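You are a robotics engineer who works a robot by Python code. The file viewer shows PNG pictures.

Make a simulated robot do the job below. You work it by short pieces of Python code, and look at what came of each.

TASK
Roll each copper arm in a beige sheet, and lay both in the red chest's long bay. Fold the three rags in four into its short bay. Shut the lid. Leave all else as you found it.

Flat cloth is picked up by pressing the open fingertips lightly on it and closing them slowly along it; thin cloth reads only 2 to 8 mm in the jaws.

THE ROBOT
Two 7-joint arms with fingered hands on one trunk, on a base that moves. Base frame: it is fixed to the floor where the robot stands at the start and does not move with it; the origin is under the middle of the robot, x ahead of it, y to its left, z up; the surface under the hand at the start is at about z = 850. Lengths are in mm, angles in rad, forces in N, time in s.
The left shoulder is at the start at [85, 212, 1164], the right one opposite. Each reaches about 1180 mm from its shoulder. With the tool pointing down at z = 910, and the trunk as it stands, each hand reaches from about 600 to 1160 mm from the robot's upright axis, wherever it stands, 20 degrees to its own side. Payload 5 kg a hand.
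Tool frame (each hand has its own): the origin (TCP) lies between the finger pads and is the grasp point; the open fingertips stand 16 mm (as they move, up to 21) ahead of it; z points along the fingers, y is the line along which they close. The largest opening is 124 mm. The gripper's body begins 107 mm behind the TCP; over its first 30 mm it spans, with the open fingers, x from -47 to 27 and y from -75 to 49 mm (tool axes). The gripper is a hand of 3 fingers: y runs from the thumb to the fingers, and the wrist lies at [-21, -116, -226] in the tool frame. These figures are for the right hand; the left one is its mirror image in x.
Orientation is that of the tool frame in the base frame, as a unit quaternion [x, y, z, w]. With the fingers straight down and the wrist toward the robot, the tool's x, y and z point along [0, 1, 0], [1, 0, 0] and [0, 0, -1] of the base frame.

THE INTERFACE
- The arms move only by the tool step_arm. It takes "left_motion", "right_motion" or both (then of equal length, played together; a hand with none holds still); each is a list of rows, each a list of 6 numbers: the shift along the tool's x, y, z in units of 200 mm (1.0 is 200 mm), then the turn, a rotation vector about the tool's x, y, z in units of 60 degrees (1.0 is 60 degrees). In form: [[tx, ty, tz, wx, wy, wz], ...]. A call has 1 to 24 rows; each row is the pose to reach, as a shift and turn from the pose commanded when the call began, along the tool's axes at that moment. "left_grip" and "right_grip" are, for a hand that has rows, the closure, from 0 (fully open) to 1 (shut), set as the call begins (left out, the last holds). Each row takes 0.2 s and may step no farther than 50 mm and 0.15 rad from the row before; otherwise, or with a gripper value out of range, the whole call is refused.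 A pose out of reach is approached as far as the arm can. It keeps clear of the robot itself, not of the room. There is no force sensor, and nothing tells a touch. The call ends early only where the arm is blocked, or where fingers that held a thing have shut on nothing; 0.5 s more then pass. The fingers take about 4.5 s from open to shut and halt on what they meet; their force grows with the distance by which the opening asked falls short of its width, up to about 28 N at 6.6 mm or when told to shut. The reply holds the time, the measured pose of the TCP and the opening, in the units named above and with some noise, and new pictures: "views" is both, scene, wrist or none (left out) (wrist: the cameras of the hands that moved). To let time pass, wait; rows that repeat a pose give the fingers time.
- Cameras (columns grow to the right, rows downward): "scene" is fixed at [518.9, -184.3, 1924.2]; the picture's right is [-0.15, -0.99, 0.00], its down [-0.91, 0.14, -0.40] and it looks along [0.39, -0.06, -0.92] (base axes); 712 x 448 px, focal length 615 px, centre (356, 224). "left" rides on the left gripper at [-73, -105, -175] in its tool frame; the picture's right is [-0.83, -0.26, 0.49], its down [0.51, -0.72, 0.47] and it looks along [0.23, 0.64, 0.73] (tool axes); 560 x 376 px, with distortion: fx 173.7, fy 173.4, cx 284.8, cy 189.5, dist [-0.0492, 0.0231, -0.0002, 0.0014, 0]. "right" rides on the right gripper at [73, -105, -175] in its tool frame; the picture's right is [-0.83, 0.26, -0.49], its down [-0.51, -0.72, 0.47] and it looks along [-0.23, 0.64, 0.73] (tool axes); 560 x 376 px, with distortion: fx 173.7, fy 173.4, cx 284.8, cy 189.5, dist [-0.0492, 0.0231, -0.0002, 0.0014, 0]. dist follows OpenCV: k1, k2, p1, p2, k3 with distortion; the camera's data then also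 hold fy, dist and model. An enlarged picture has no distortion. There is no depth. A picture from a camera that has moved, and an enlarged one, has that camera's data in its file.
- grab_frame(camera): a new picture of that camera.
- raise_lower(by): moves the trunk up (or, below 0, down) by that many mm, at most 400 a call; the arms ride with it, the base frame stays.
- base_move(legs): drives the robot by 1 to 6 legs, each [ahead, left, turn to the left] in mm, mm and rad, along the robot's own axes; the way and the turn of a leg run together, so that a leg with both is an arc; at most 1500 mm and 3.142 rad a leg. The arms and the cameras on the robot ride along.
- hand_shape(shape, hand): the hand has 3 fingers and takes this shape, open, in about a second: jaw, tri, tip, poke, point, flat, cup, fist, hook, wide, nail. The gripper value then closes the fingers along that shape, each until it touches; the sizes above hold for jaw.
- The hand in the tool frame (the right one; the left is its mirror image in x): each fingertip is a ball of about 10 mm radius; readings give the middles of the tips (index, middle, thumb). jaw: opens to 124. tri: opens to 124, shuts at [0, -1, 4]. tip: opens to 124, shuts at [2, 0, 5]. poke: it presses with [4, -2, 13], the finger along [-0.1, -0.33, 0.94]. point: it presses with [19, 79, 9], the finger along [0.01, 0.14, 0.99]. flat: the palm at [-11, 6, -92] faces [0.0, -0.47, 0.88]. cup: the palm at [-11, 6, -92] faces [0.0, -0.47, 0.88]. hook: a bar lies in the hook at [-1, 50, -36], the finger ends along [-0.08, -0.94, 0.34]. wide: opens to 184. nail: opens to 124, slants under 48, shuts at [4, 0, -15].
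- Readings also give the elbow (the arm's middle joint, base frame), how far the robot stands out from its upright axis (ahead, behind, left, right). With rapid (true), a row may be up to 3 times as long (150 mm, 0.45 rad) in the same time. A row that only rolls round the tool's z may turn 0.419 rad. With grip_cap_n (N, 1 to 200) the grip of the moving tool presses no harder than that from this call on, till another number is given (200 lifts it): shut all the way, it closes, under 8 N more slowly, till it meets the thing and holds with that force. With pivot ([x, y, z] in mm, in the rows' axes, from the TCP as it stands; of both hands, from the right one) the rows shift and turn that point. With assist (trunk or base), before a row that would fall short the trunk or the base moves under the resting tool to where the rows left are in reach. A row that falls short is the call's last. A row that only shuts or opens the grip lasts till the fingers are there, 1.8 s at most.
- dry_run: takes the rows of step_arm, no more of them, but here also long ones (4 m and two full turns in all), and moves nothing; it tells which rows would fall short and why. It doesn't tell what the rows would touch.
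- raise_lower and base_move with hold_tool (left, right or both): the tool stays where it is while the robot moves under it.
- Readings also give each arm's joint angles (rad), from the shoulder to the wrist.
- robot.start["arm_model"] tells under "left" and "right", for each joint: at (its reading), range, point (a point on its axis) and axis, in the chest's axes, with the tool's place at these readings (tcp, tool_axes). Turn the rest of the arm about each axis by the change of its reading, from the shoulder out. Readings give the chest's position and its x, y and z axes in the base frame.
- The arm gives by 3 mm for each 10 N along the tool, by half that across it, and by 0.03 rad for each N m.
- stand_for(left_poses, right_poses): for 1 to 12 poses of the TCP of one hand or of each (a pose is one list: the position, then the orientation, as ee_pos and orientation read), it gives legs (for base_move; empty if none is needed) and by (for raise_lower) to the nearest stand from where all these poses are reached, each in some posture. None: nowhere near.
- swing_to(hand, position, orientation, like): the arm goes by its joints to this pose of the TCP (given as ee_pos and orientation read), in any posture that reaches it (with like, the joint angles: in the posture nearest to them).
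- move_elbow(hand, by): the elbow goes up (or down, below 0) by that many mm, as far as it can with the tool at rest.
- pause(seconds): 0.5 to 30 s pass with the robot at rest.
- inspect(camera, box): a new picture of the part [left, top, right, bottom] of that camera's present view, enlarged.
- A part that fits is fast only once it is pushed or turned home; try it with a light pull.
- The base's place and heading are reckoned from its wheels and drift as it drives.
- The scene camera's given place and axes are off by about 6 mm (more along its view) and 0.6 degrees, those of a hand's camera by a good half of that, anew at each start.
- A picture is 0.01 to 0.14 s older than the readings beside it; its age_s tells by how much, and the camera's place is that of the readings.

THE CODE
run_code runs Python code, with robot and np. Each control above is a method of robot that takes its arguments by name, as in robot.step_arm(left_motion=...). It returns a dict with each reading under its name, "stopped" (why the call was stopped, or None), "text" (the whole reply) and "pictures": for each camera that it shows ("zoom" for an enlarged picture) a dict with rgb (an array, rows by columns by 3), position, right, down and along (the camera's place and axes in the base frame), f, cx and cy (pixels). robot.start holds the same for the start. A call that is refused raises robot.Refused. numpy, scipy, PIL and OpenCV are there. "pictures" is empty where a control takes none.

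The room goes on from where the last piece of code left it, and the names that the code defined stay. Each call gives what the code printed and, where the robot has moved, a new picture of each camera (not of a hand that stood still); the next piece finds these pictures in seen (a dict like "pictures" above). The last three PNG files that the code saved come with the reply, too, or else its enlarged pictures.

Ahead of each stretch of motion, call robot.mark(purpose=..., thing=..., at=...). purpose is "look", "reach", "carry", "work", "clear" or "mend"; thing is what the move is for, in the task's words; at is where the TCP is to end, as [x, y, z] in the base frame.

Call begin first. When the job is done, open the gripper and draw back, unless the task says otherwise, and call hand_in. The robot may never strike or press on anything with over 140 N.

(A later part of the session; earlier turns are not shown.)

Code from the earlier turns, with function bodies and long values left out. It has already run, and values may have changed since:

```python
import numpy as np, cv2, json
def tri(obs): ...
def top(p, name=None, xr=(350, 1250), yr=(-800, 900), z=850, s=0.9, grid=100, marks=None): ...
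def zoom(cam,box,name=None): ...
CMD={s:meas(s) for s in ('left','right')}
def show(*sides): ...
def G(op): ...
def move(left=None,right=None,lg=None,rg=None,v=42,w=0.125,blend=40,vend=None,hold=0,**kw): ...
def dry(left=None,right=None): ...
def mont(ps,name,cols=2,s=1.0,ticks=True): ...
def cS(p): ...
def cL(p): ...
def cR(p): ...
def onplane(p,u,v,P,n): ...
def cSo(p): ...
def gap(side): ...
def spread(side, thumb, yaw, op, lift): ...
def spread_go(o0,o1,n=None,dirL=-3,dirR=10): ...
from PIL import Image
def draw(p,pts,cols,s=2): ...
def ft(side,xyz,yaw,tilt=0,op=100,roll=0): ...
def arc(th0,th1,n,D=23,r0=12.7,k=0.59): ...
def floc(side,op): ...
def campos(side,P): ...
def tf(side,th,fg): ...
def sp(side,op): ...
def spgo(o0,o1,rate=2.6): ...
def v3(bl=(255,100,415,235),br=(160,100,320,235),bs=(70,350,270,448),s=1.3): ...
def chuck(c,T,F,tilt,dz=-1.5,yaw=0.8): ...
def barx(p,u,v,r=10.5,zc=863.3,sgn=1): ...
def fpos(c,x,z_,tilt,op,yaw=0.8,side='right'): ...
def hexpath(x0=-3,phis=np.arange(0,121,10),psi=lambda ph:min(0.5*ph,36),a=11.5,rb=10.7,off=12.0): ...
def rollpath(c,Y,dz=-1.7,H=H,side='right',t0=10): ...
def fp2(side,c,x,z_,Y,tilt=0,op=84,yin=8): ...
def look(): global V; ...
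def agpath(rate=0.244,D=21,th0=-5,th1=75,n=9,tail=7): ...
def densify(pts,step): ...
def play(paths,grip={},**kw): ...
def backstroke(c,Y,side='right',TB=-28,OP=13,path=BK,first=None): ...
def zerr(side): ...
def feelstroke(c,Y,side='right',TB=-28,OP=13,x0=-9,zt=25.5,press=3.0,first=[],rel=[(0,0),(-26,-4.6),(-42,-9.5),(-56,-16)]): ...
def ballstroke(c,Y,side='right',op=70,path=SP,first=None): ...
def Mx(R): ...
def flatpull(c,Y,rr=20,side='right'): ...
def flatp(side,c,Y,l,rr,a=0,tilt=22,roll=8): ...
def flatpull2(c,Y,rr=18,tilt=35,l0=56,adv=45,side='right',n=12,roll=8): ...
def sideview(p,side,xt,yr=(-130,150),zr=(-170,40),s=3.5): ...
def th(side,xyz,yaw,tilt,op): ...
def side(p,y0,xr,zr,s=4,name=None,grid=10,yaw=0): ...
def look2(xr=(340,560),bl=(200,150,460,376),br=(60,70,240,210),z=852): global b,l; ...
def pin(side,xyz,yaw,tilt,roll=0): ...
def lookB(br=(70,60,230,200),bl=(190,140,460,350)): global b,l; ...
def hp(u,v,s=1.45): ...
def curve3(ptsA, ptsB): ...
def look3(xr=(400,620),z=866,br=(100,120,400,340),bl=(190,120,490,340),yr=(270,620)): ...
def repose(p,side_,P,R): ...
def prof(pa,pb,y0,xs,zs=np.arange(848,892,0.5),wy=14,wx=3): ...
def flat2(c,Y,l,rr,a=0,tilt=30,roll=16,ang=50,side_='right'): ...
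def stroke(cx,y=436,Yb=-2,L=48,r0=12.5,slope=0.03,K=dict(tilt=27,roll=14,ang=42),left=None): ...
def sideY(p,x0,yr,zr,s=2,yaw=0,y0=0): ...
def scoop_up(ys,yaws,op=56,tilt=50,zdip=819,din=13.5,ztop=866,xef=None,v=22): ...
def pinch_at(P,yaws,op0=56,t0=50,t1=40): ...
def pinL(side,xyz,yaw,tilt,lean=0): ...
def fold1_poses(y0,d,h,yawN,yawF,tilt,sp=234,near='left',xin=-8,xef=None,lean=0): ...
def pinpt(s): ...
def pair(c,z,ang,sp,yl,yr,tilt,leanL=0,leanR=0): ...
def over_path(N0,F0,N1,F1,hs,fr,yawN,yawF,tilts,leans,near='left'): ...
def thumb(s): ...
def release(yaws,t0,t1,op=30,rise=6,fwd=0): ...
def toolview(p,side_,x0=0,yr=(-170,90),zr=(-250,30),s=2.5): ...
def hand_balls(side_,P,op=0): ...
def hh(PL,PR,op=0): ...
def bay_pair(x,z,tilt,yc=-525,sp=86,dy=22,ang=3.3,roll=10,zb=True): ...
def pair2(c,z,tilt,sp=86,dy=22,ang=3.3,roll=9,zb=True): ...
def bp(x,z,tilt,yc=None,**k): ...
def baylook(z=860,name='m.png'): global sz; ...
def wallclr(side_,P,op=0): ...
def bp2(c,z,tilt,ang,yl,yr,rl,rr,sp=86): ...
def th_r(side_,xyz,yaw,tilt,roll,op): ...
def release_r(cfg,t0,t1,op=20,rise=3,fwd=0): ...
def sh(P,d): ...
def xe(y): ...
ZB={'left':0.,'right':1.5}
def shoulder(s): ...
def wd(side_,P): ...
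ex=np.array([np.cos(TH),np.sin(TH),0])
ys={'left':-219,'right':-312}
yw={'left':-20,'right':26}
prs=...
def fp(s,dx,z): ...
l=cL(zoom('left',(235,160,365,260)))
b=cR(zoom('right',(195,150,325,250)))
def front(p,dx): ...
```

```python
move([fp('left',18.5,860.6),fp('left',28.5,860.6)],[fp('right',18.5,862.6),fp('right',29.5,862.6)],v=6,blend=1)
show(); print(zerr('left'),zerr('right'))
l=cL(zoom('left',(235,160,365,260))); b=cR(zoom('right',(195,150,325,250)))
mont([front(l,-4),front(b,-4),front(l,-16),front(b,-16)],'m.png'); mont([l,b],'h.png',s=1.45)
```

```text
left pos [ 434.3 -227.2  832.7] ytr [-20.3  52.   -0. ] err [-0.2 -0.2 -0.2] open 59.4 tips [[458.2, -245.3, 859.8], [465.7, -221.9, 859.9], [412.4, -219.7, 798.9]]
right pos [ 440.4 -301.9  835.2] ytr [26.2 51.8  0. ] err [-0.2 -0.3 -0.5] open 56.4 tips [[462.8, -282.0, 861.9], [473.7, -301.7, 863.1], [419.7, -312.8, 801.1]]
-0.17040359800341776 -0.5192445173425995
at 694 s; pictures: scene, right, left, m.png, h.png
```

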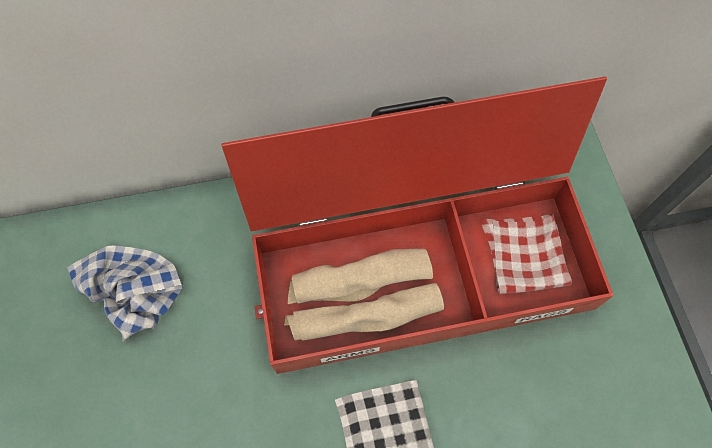

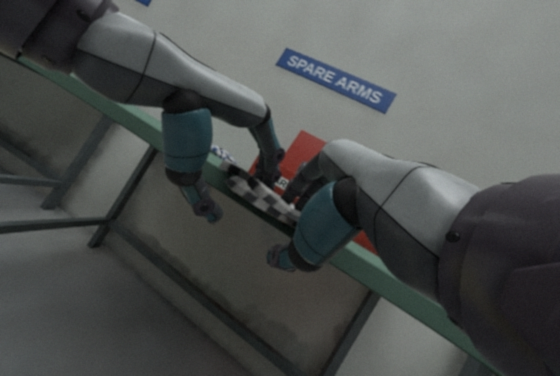

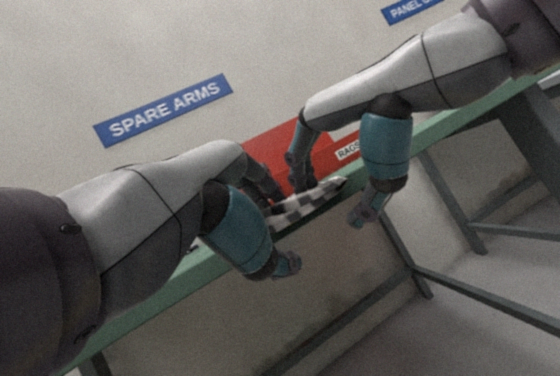

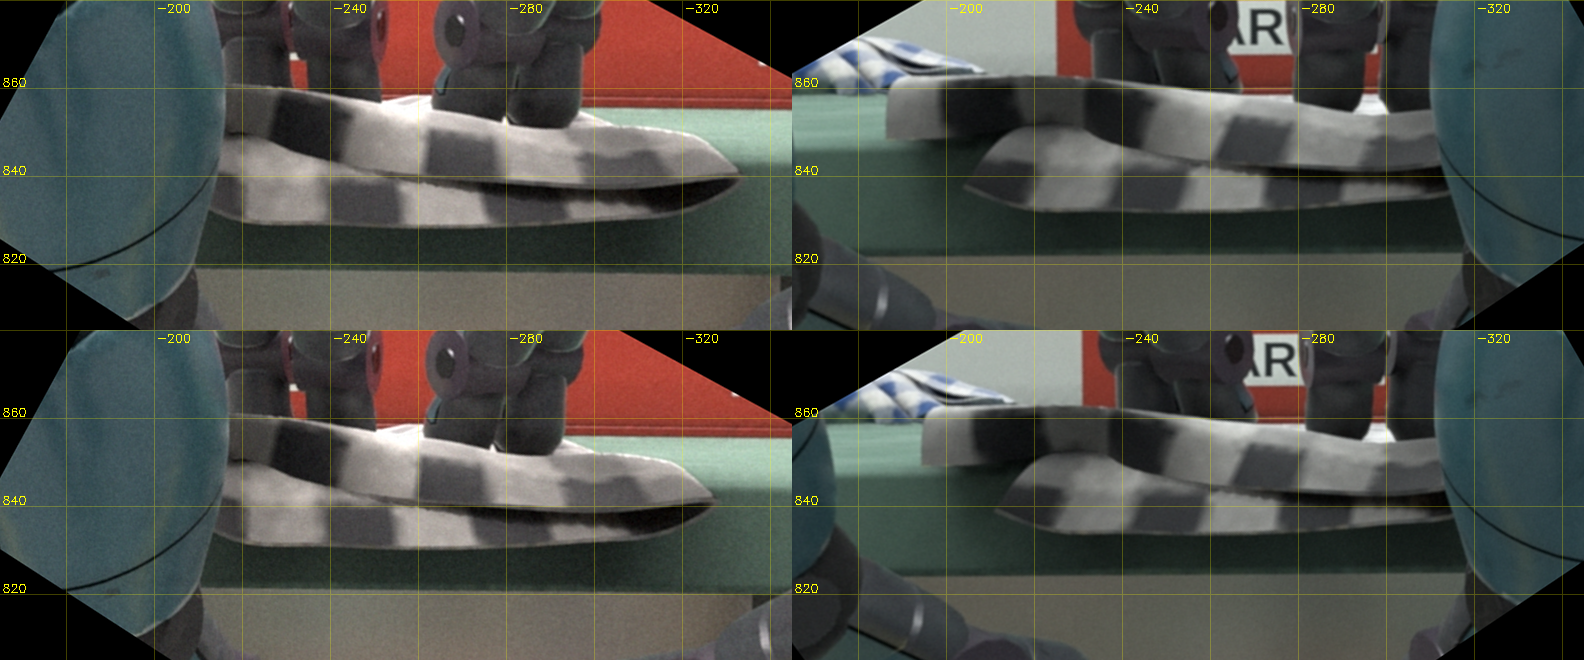

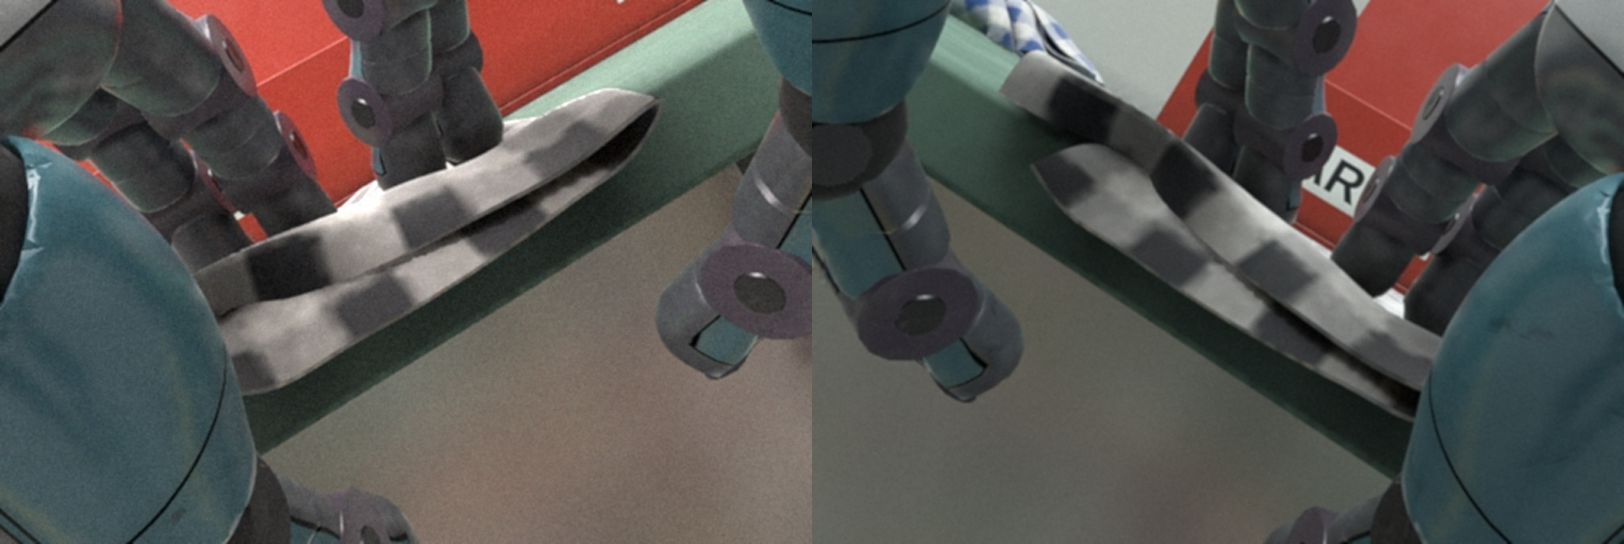

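```python
robot.mark(purpose='reach',thing='black rag',at=[428,-222,874])
opx={'left':59.4,'right':57}
wp={s:[th(s,(xe(ys[s])-21,ys[s],808+ZB[s]),yw[s],52,opx[s]),th(s,(xe(ys[s])-12,ys[s],818+ZB[s]),yw[s],52,opx[s]),th(s,(xe(ys[s])-12,ys[s],864+ZB[s]),yw[s],52,opx[s])] for s in ys}
move(wp['left'],wp['right'],v=18,blend=4)
show(); lookB(br=(190,160,330,280),bl=(235,160,375,280))
```

```text
left pos [ 443.6 -226.9  896.6] ytr [-20.2  52.   -0.1] err [ 0.2 -0.5 -0.1] open 59.4 tips [[467.6, -244.9, 923.8], [475.0, -221.5, 923.8], [421.6, -219.5, 862.8]]
right pos [ 446.  -302.1  897.5] ytr [26.2 51.8  0. ] err [-0.5 -0.4  0.2] open 56.4 tips [[468.4, -282.2, 924.2], [479.3, -301.9, 925.4], [425.3, -313.0, 863.4]]
at 696 s; pictures: scene, right, left, h.png
```

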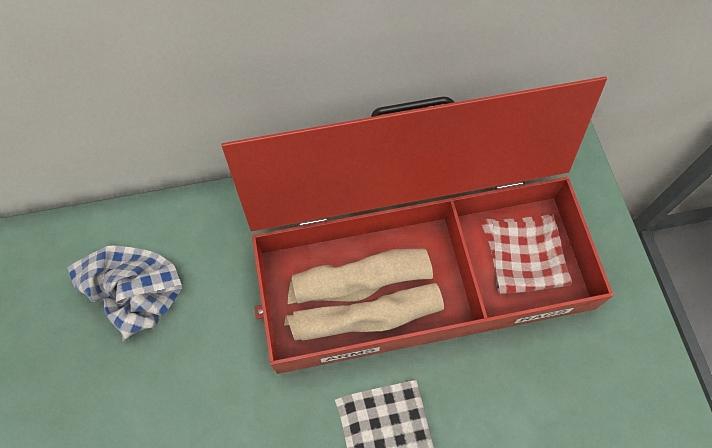

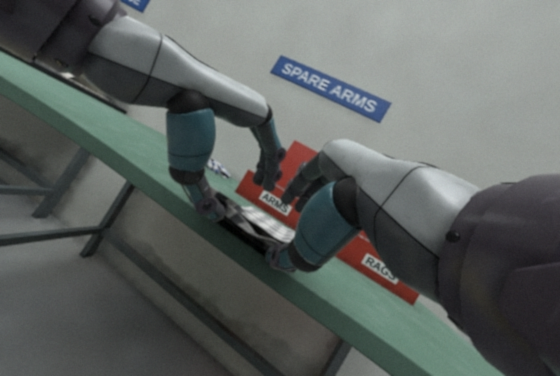

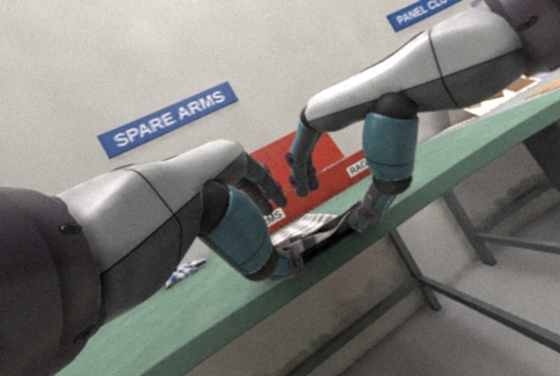

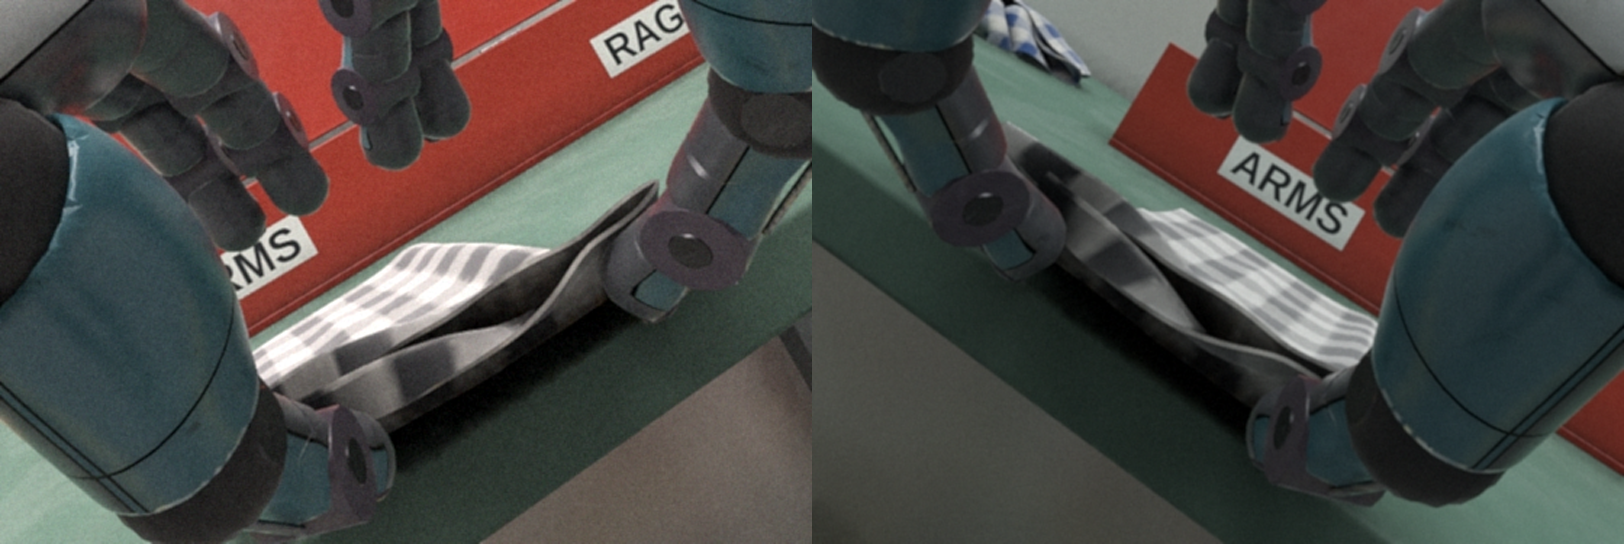

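```python
P={s:(xe(ys[s])-11,ys[s],864.5+ZB[s]) for s in ys}
pinch_at(P,yw,op0=58,t0=52,t1=40)
show(); print(gap('left'),gap('right'),np.linalg.norm(pinpt('left')-pinpt('right'))); lookB(br=(190,160,330,280),bl=(235,160,375,280))
```

```text
left pos [ 429.2 -221.1  873.7] ytr [-20.2  39.8   0.1] err [ 0.9 -0.1  0.5] open 0.0 tips [[432.1, -231.7, 872.6], [440.2, -207.9, 872.2], [425.0, -219.0, 864.9]]
right pos [ 432.8 -309.2  874.8] ytr [26.1 40.   0.1] err [-0.3 -0.   0.1] open 0.0 tips [[435.7, -298.2, 873.1], [443.9, -321.4, 874.8], [430.7, -312.0, 866.8]]
[16.4 20.2] [16.  18.1] 85.69978113223048
at 699 s; pictures: scene, right, left, h.png
```

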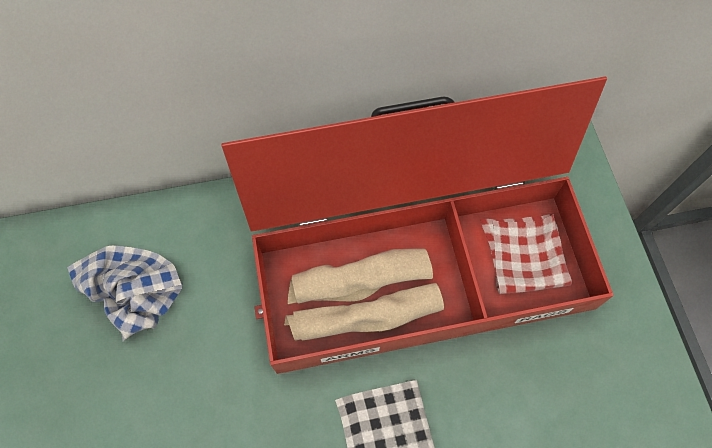

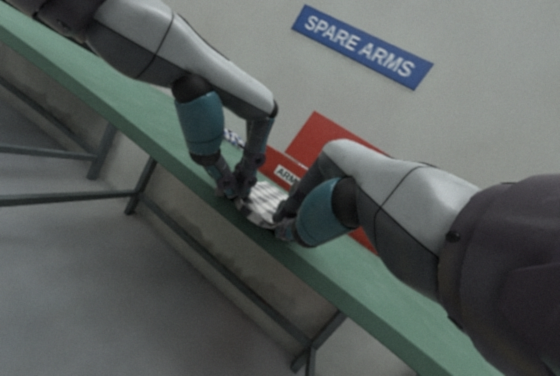

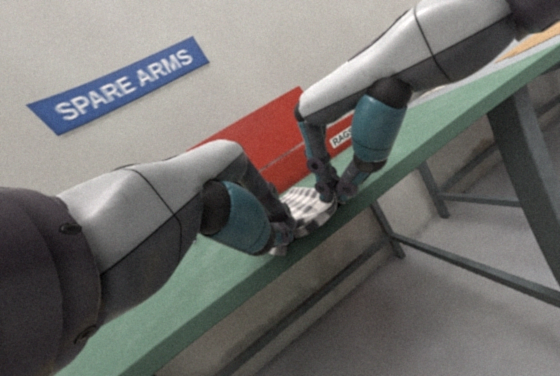

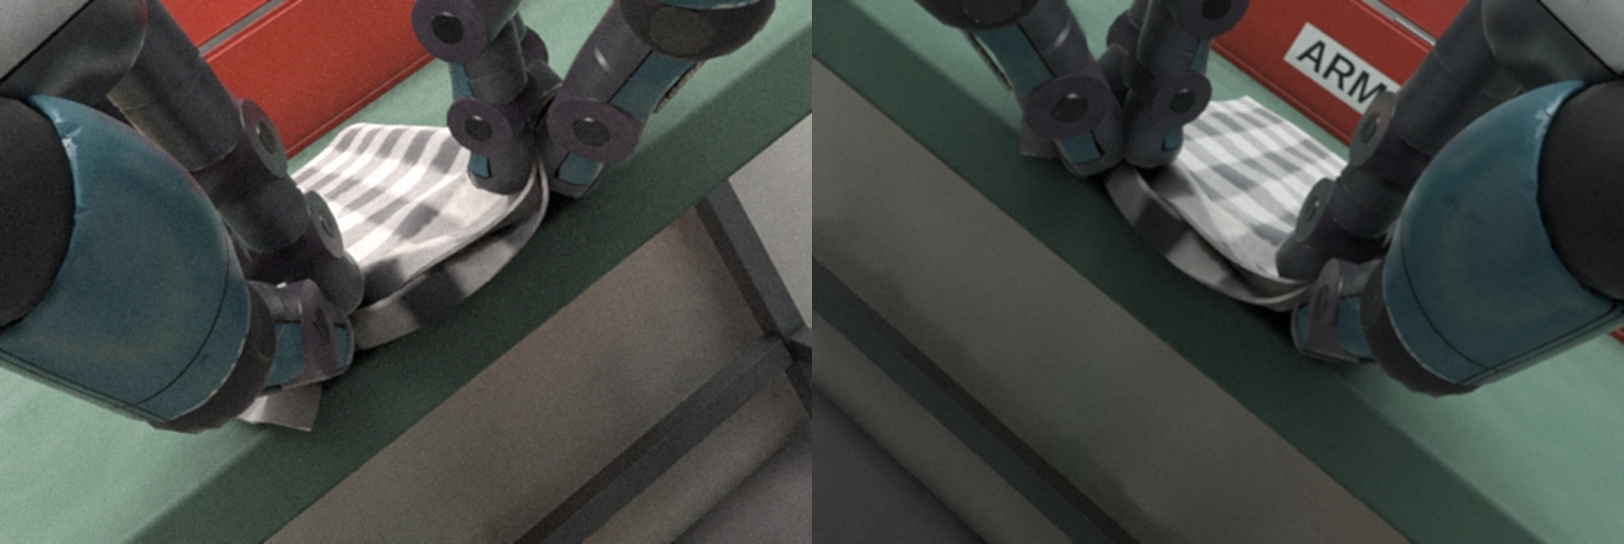

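```python
K=[pair2((478,-264),920,36,dy=23,ang=3,roll=2),pair2((590,-258),1045,24,roll=7),pair2((655,-256),1140,20)]
print([wd('left',k[0]) for k in K],[hh(*k) for k in K])
r=dry([k[0] for k in K],[k[1] for k in K])
if 'every row' in r['text']:
    robot.mark(purpose='carry',thing='black rag',at=[925,-490,1160])
    move([k[0] for k in K],[k[1] for k in K],v=30,vend=0.6)
    show(); lookB(br=(160,150,400,340),bl=(200,150,440,340))
```

```text
[363, 412, 482] [43.0, 43.0, 43.4]
every row is in reach
left fingertips at the last pose, as now bent (base frame): [[652.0, -223.0, 1143.0], [658.0, -198.0, 1140.0], [650.0, -209.0, 1142.0]]
right fingertips at the last pose, as now bent (base frame): [[658.0, -289.0, 1144.0], [668.0, -313.0, 1142.0], [651.0, -305.0, 1140.0]]
left pos [ 652.2 -213.  1144.6] ytr [-19.   20.   -9.1] err [ 1.1 -1.3 -0.6] open 0.0 tips [[656.2, -224.6, 1143.5], [664.2, -201.0, 1139.1], [646.3, -210.6, 1140.5]]
right pos [ 656.9 -300.9 1145.6] ytr [25.5 20.1  9.1] err [ 0.7 -0.5 -1.1] open 0.0 tips [[658.2, -288.0, 1143.3], [668.3, -312.6, 1141.0], [652.0, -303.9, 1139.0]]
at 702 s; pictures: scene, right, left, h.png
```

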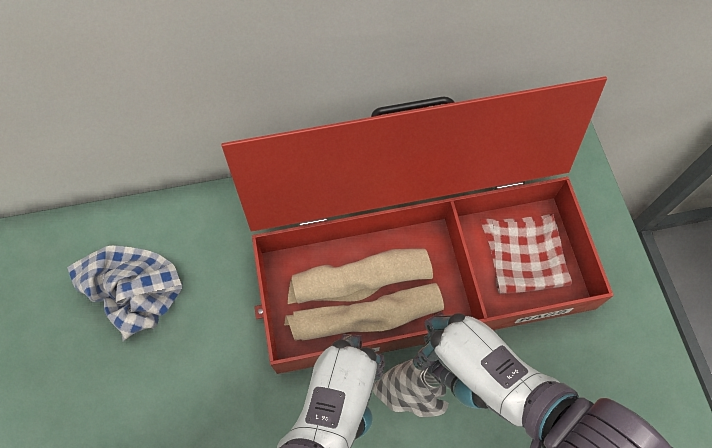

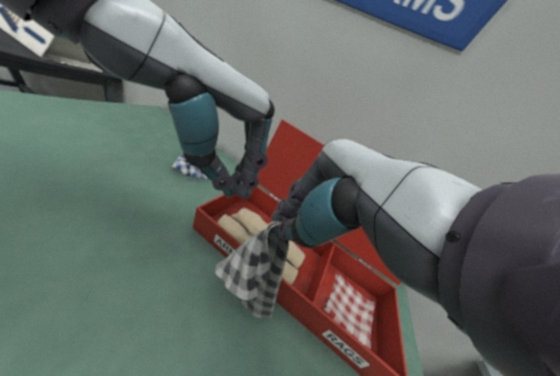

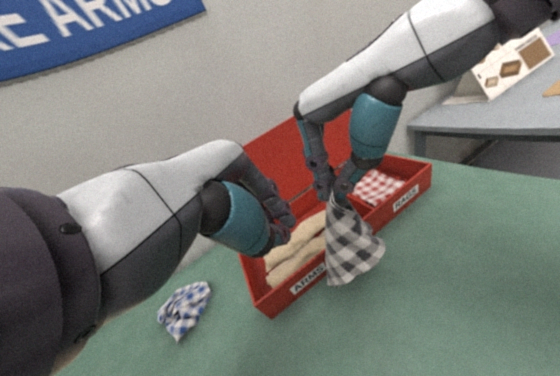

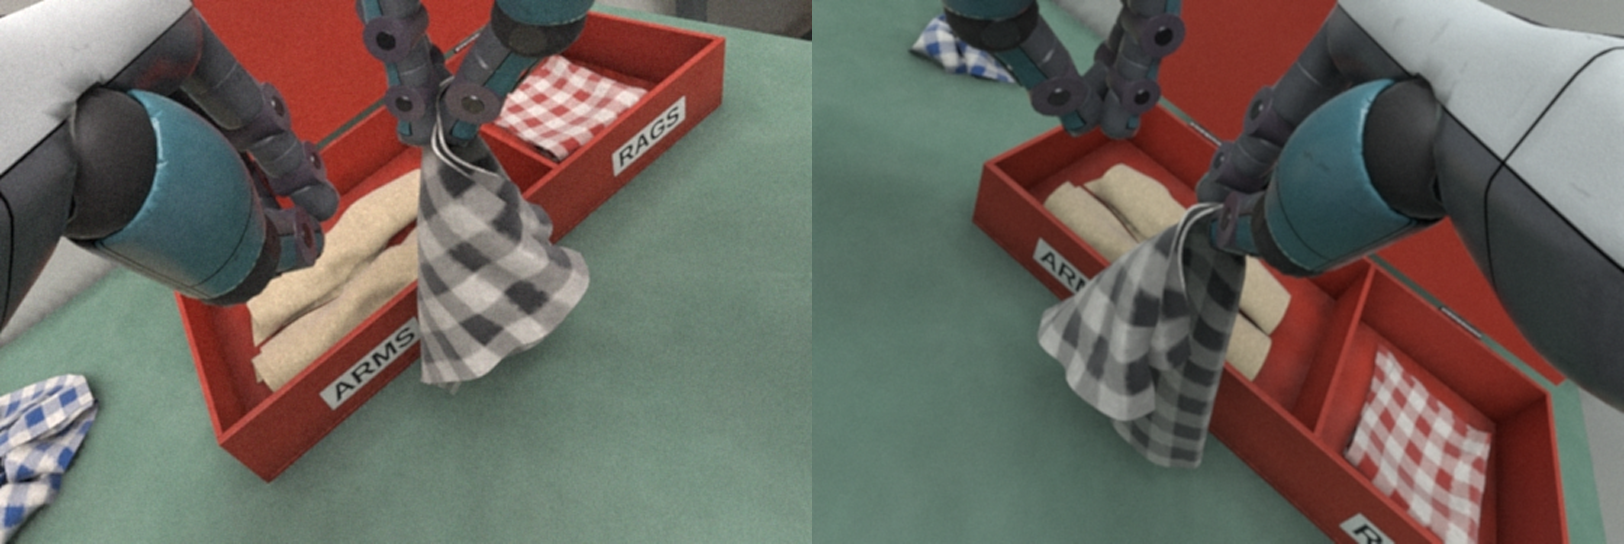

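```python
l=cL(zoom('left',(300,185,410,300))); b=cR(zoom('right',(200,210,310,325))); sz=cSo(zoom('scene',(365,335,475,430)))
mont([l,b],'h.png',s=1.45); Image.fromarray(sz['rgb']).resize((1424,896),Image.BICUBIC).save('s.png')
print(l['position'],b['position'])
mont([sideY(p,640,(-400,-200),(830,1170),s=2.6) for p in (l,b)],'m.png')
```

```text
[ 487.363 -215.514 1287.106] [ 490.436 -323.949 1286.44 ]
at 705 s; pictures: h.png, s.png, m.png
```

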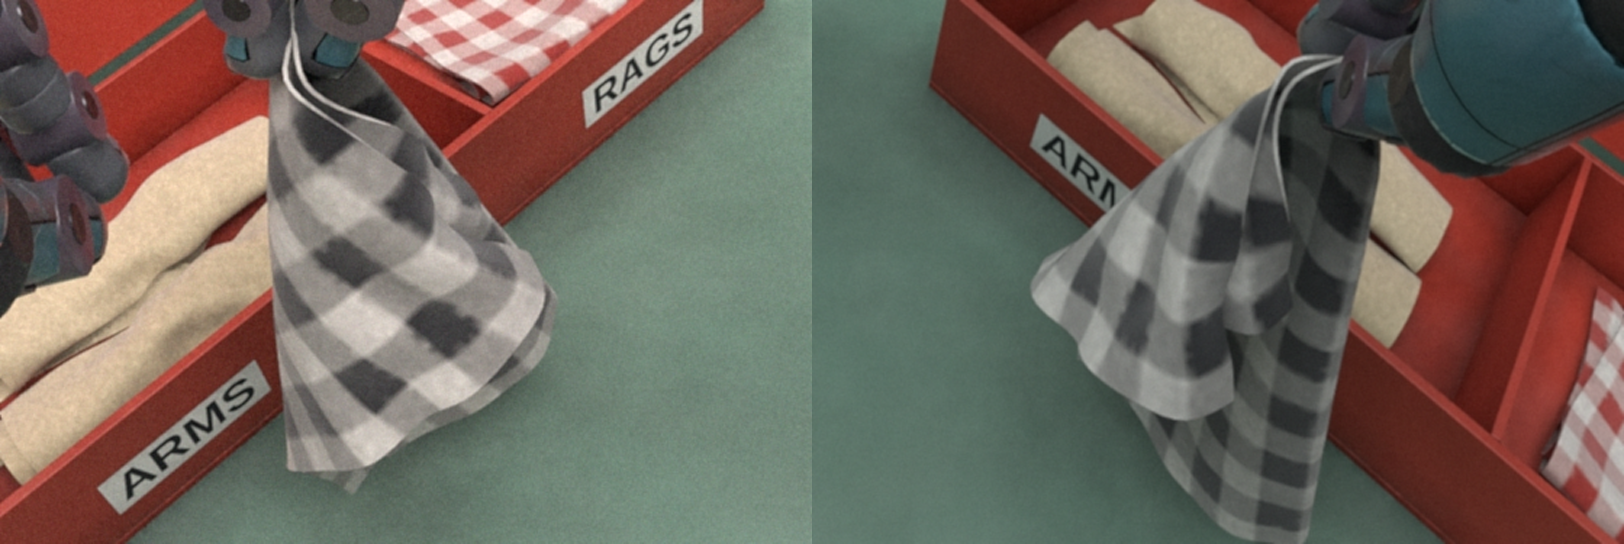

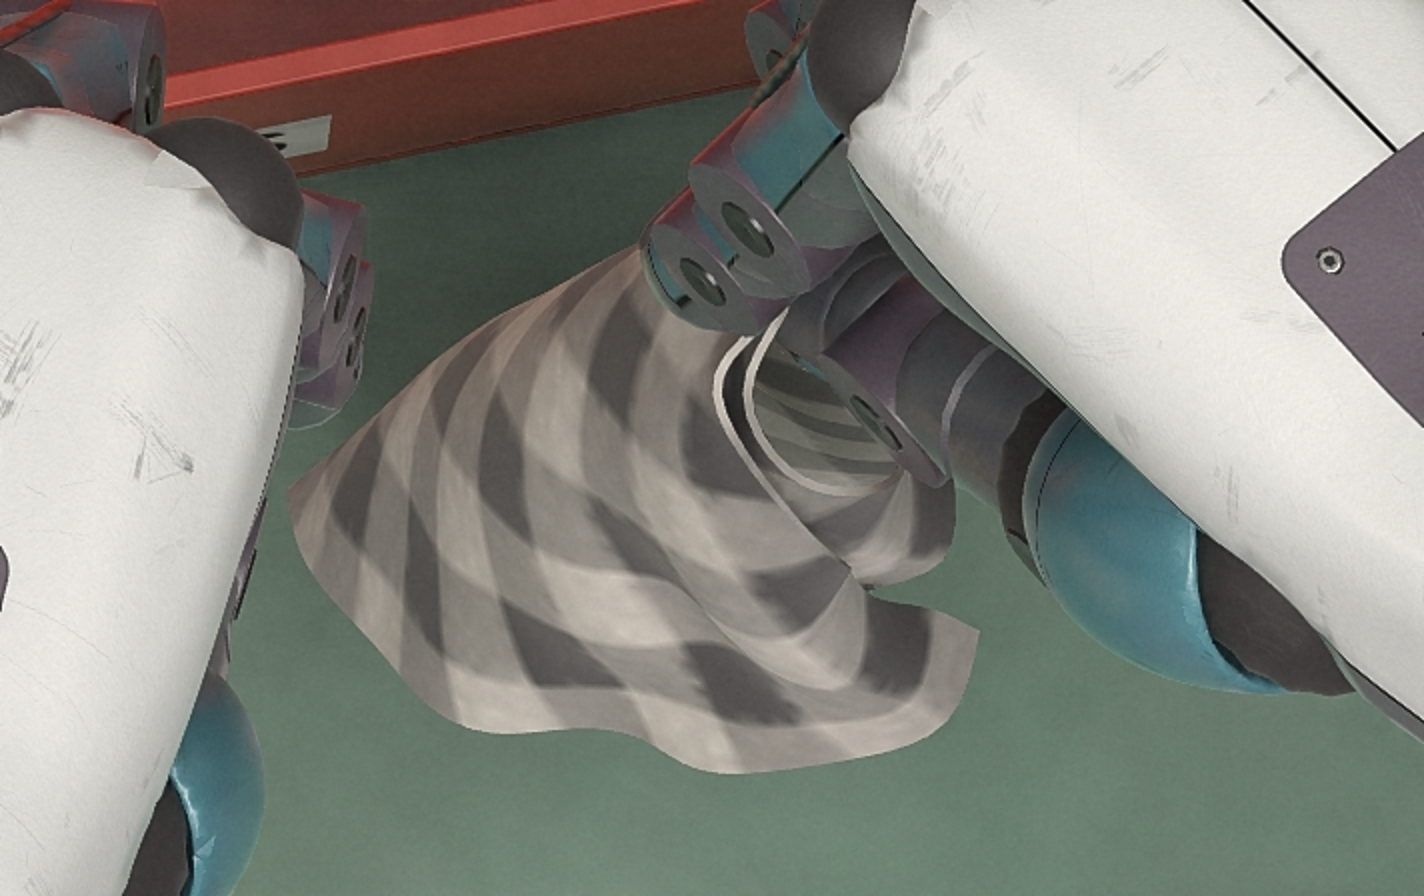

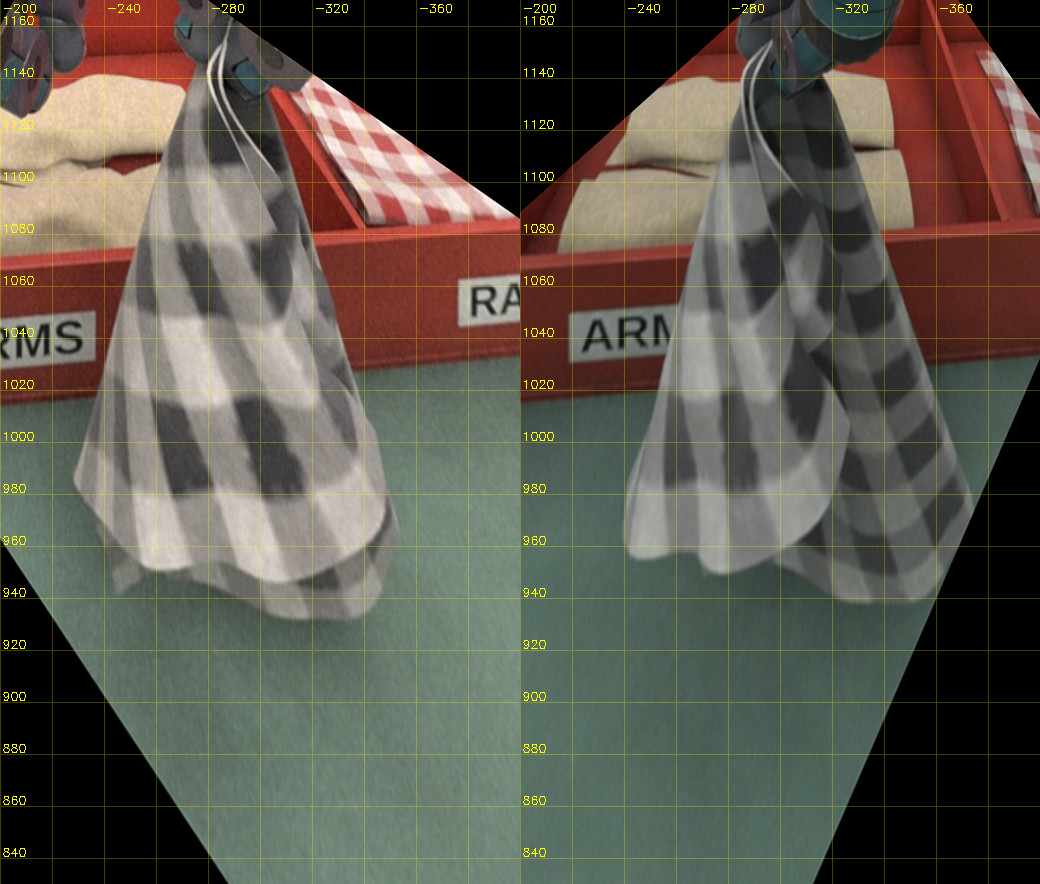

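```python
l=cL(zoom('left',(300,200,410,310))); b=cR(zoom('right',(200,225,310,335)))
mont([l,b],'h.png',s=1.45)
mont([top(p,None,xr=(540,760),yr=(-420,-180),z=z_,s=2.4,grid=20) for z_ in (880,) for p in (l,b,sz)],'m.png',cols=3)
```

```text
at 705 s; pictures: h.png, m.png
```

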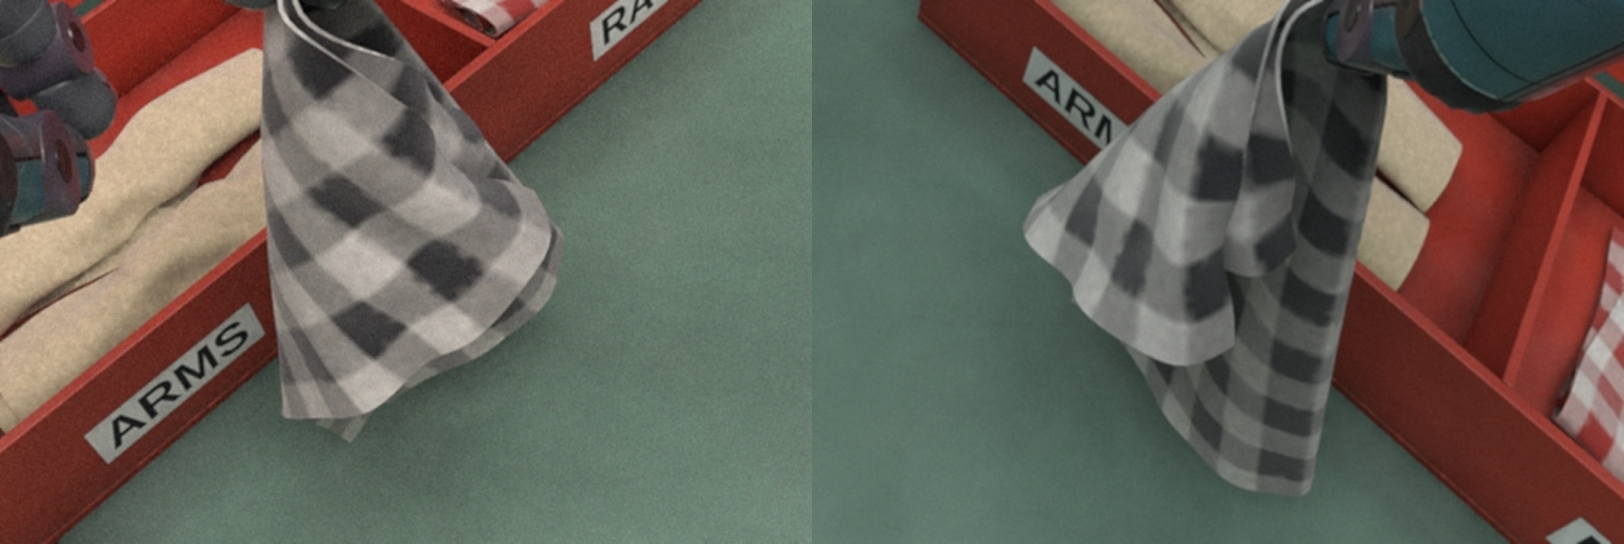

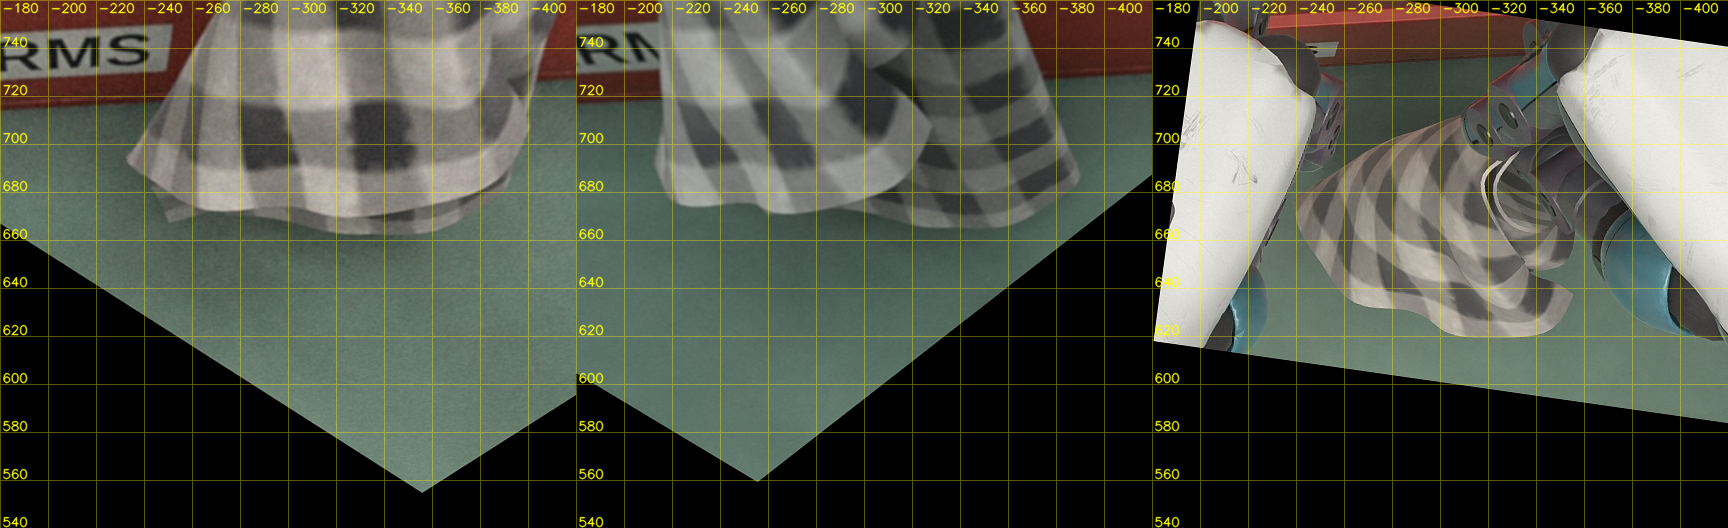

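```python
WR=[pin('right',(560,-285,1160),25,12,9),pin('right',(478,-272,1158),25,4,9)]
WL=[pin('left',(630,-160,1120),-20,10,-5),pin('left',(600,-110,1070),-20,0,0)]
WR2=[pin('right',(488,-274,1125),25,5,9),pin('right',(570,-296,1045),25,12,9),pin('right',(650,-318,968),25,20,9)]
WL2=[pin('left',(590,-110,1050),-20,0,0),pin('left',(575,-115,1010),-20,0,0),pin('left',(560,-125,970),-20,0,0)]
print([wd('right',p) for p in WR+WR2],[wd('left',p) for p in WL+WL2],[hh(a,b_,21) for a,b_ in zip(WL+WL2,WR+WR2)])
r=dry(WL+WL2,WR+WR2)
if 'every row' in r['text']:
    robot.mark(purpose='mend',thing='black rag',at=[650,-318,972])
    move(WL,WR,lg=G(21),v=28,vend=0.15)
    move(WL2,WR2,v=22,vend=0.2)
    show(); lookB(br=(100,150,400,376),bl=(280,60,560,340))
    mont([top(p,None,xr=(420,720),yr=(-440,-160),z=854,s=2.4,grid=20) for p in (l,b)],'m.png',cols=2)
```

```text
[454, 413, 413, 460, 527] [491, 492, 482, 470, 461] [90.8, 81.2, 90.4, 115.8, 144.6]
every row is in reach
left fingertips at the last pose, as now bent (base frame): [[563.0, -137.0, 970.0], [571.0, -113.0, 971.0], [554.0, -121.0, 973.0]]
right fingertips at the last pose, as now bent (base frame): [[650.0, -308.0, 970.0], [660.0, -332.0, 968.0], [644.0, -324.0, 966.0]]
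left pos [ 560.9 -125.6  976. ] ytr [-20.1  -0.2   0.1] err [ 0.8 -0.6  0.5] open 22.1 tips [[576.9, -141.5, 969.9], [585.2, -117.1, 970.2], [540.8, -118.7, 973.8]]
right pos [ 649.1 -319.9  972.3] ytr [25.1 19.8  9. ] err [ 0.3 -0.4 -0.9] open 0.0 tips [[650.4, -307.1, 970.0], [660.4, -331.7, 967.7], [644.1, -322.9, 965.7]]
at 711 s; pictures: scene, right, left, h.png, m.png
```

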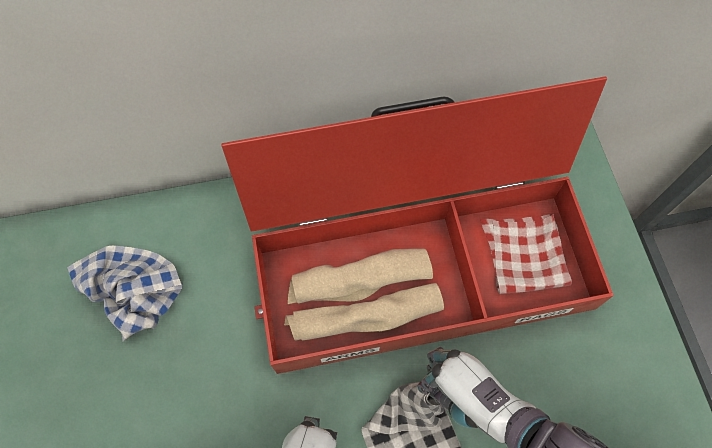

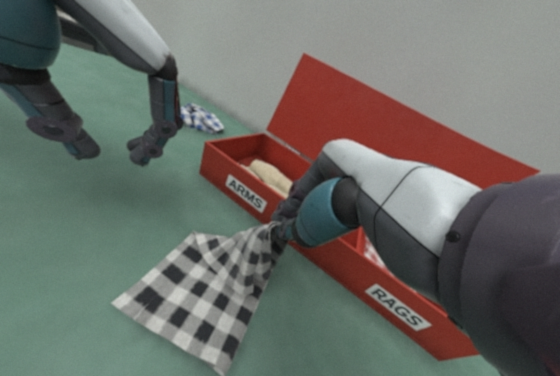

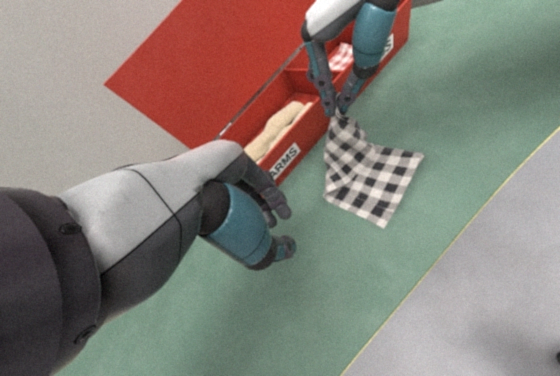

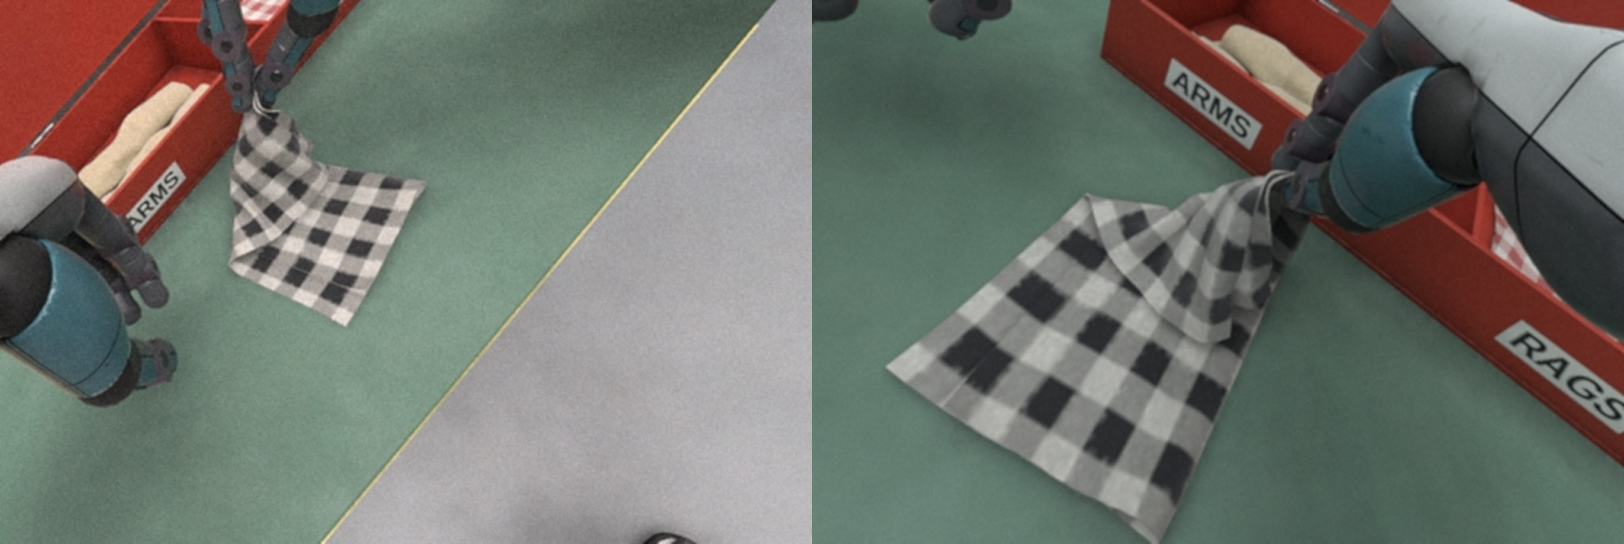

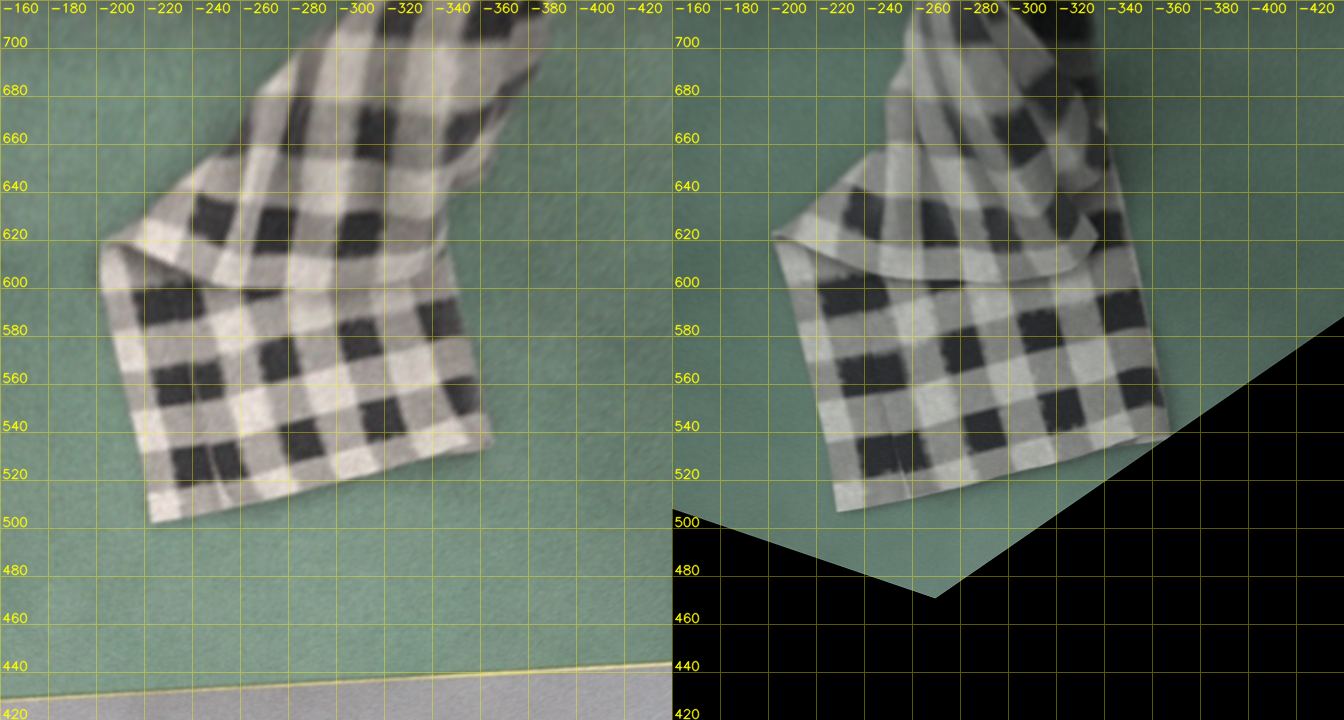

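```python
move([pin('left',(560,-140,955),-18,8,0)],[pin('right',(688,-326,908),25,24,5)],v=24)
pa=release_r({'right':(25,5)},24,24,op=21,rise=2,fwd=-14); play(pa,{'right':G(21)})
yw={'left':-16,'right':30}
La=th('left',(541.5,-225.5,884),yw['left'],28,21); Ra=th('right',(565,-335,886),yw['right'],28,21)
WR=[sh(CMD['right'],(-12,0,35)),th('right',(600,-345,935),30,28,21),Ra]; WL=[pin('left',(560,-155,945),-18,14,0),th('left',(541,-205,910),-16,26,21),La]
print([hh(a,b_,21) for a,b_ in zip(WL,WR)],[wd('left',p) for p in WL])
r=dry(WL,WR)
if 'every row' in r['text']:
    move(WL,WR,v=30,blend=15); show()
    lookB(br=(140,140,420,340),bl=(200,140,460,340))
    sz=cSo(zoom('scene',(340,350,500,448)))
    mont([top(p,None,xr=(470,740),yr=(-400,-180),z=854,s=2.4,grid=20) for p in (l,b,sz)],'m.png',cols=3)
```

```text
[142.8, 83.6, 40.7] [426, 423, 439]
every row is in reach
left fingertips at the last pose, as now bent (base frame): [[575.0, -244.0, 901.0], [582.0, -220.0, 900.0], [542.0, -226.0, 884.0]]
right fingertips at the last pose, as now bent (base frame): [[593.0, -308.0, 903.0], [604.0, -329.0, 903.0], [564.0, -336.0, 885.0]]
left pos [ 558.5 -230.5  896.5] ytr [-16.   27.7   0.3] err [ 0.4 -0.5  0.6] open 22.1 tips [[576.0, -245.3, 900.6], [582.5, -220.5, 900.8], [540.7, -225.5, 883.8]]
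right pos [ 579.8 -325.8  897.7] ytr [29.9 28.   0.1] err [ 0.1  0.4 -0.2] open 24.3 tips [[592.9, -306.6, 903.2], [604.0, -328.1, 903.0], [563.6, -335.0, 885.5]]
at 716 s; pictures: scene, right, left, h.png, m.png
```

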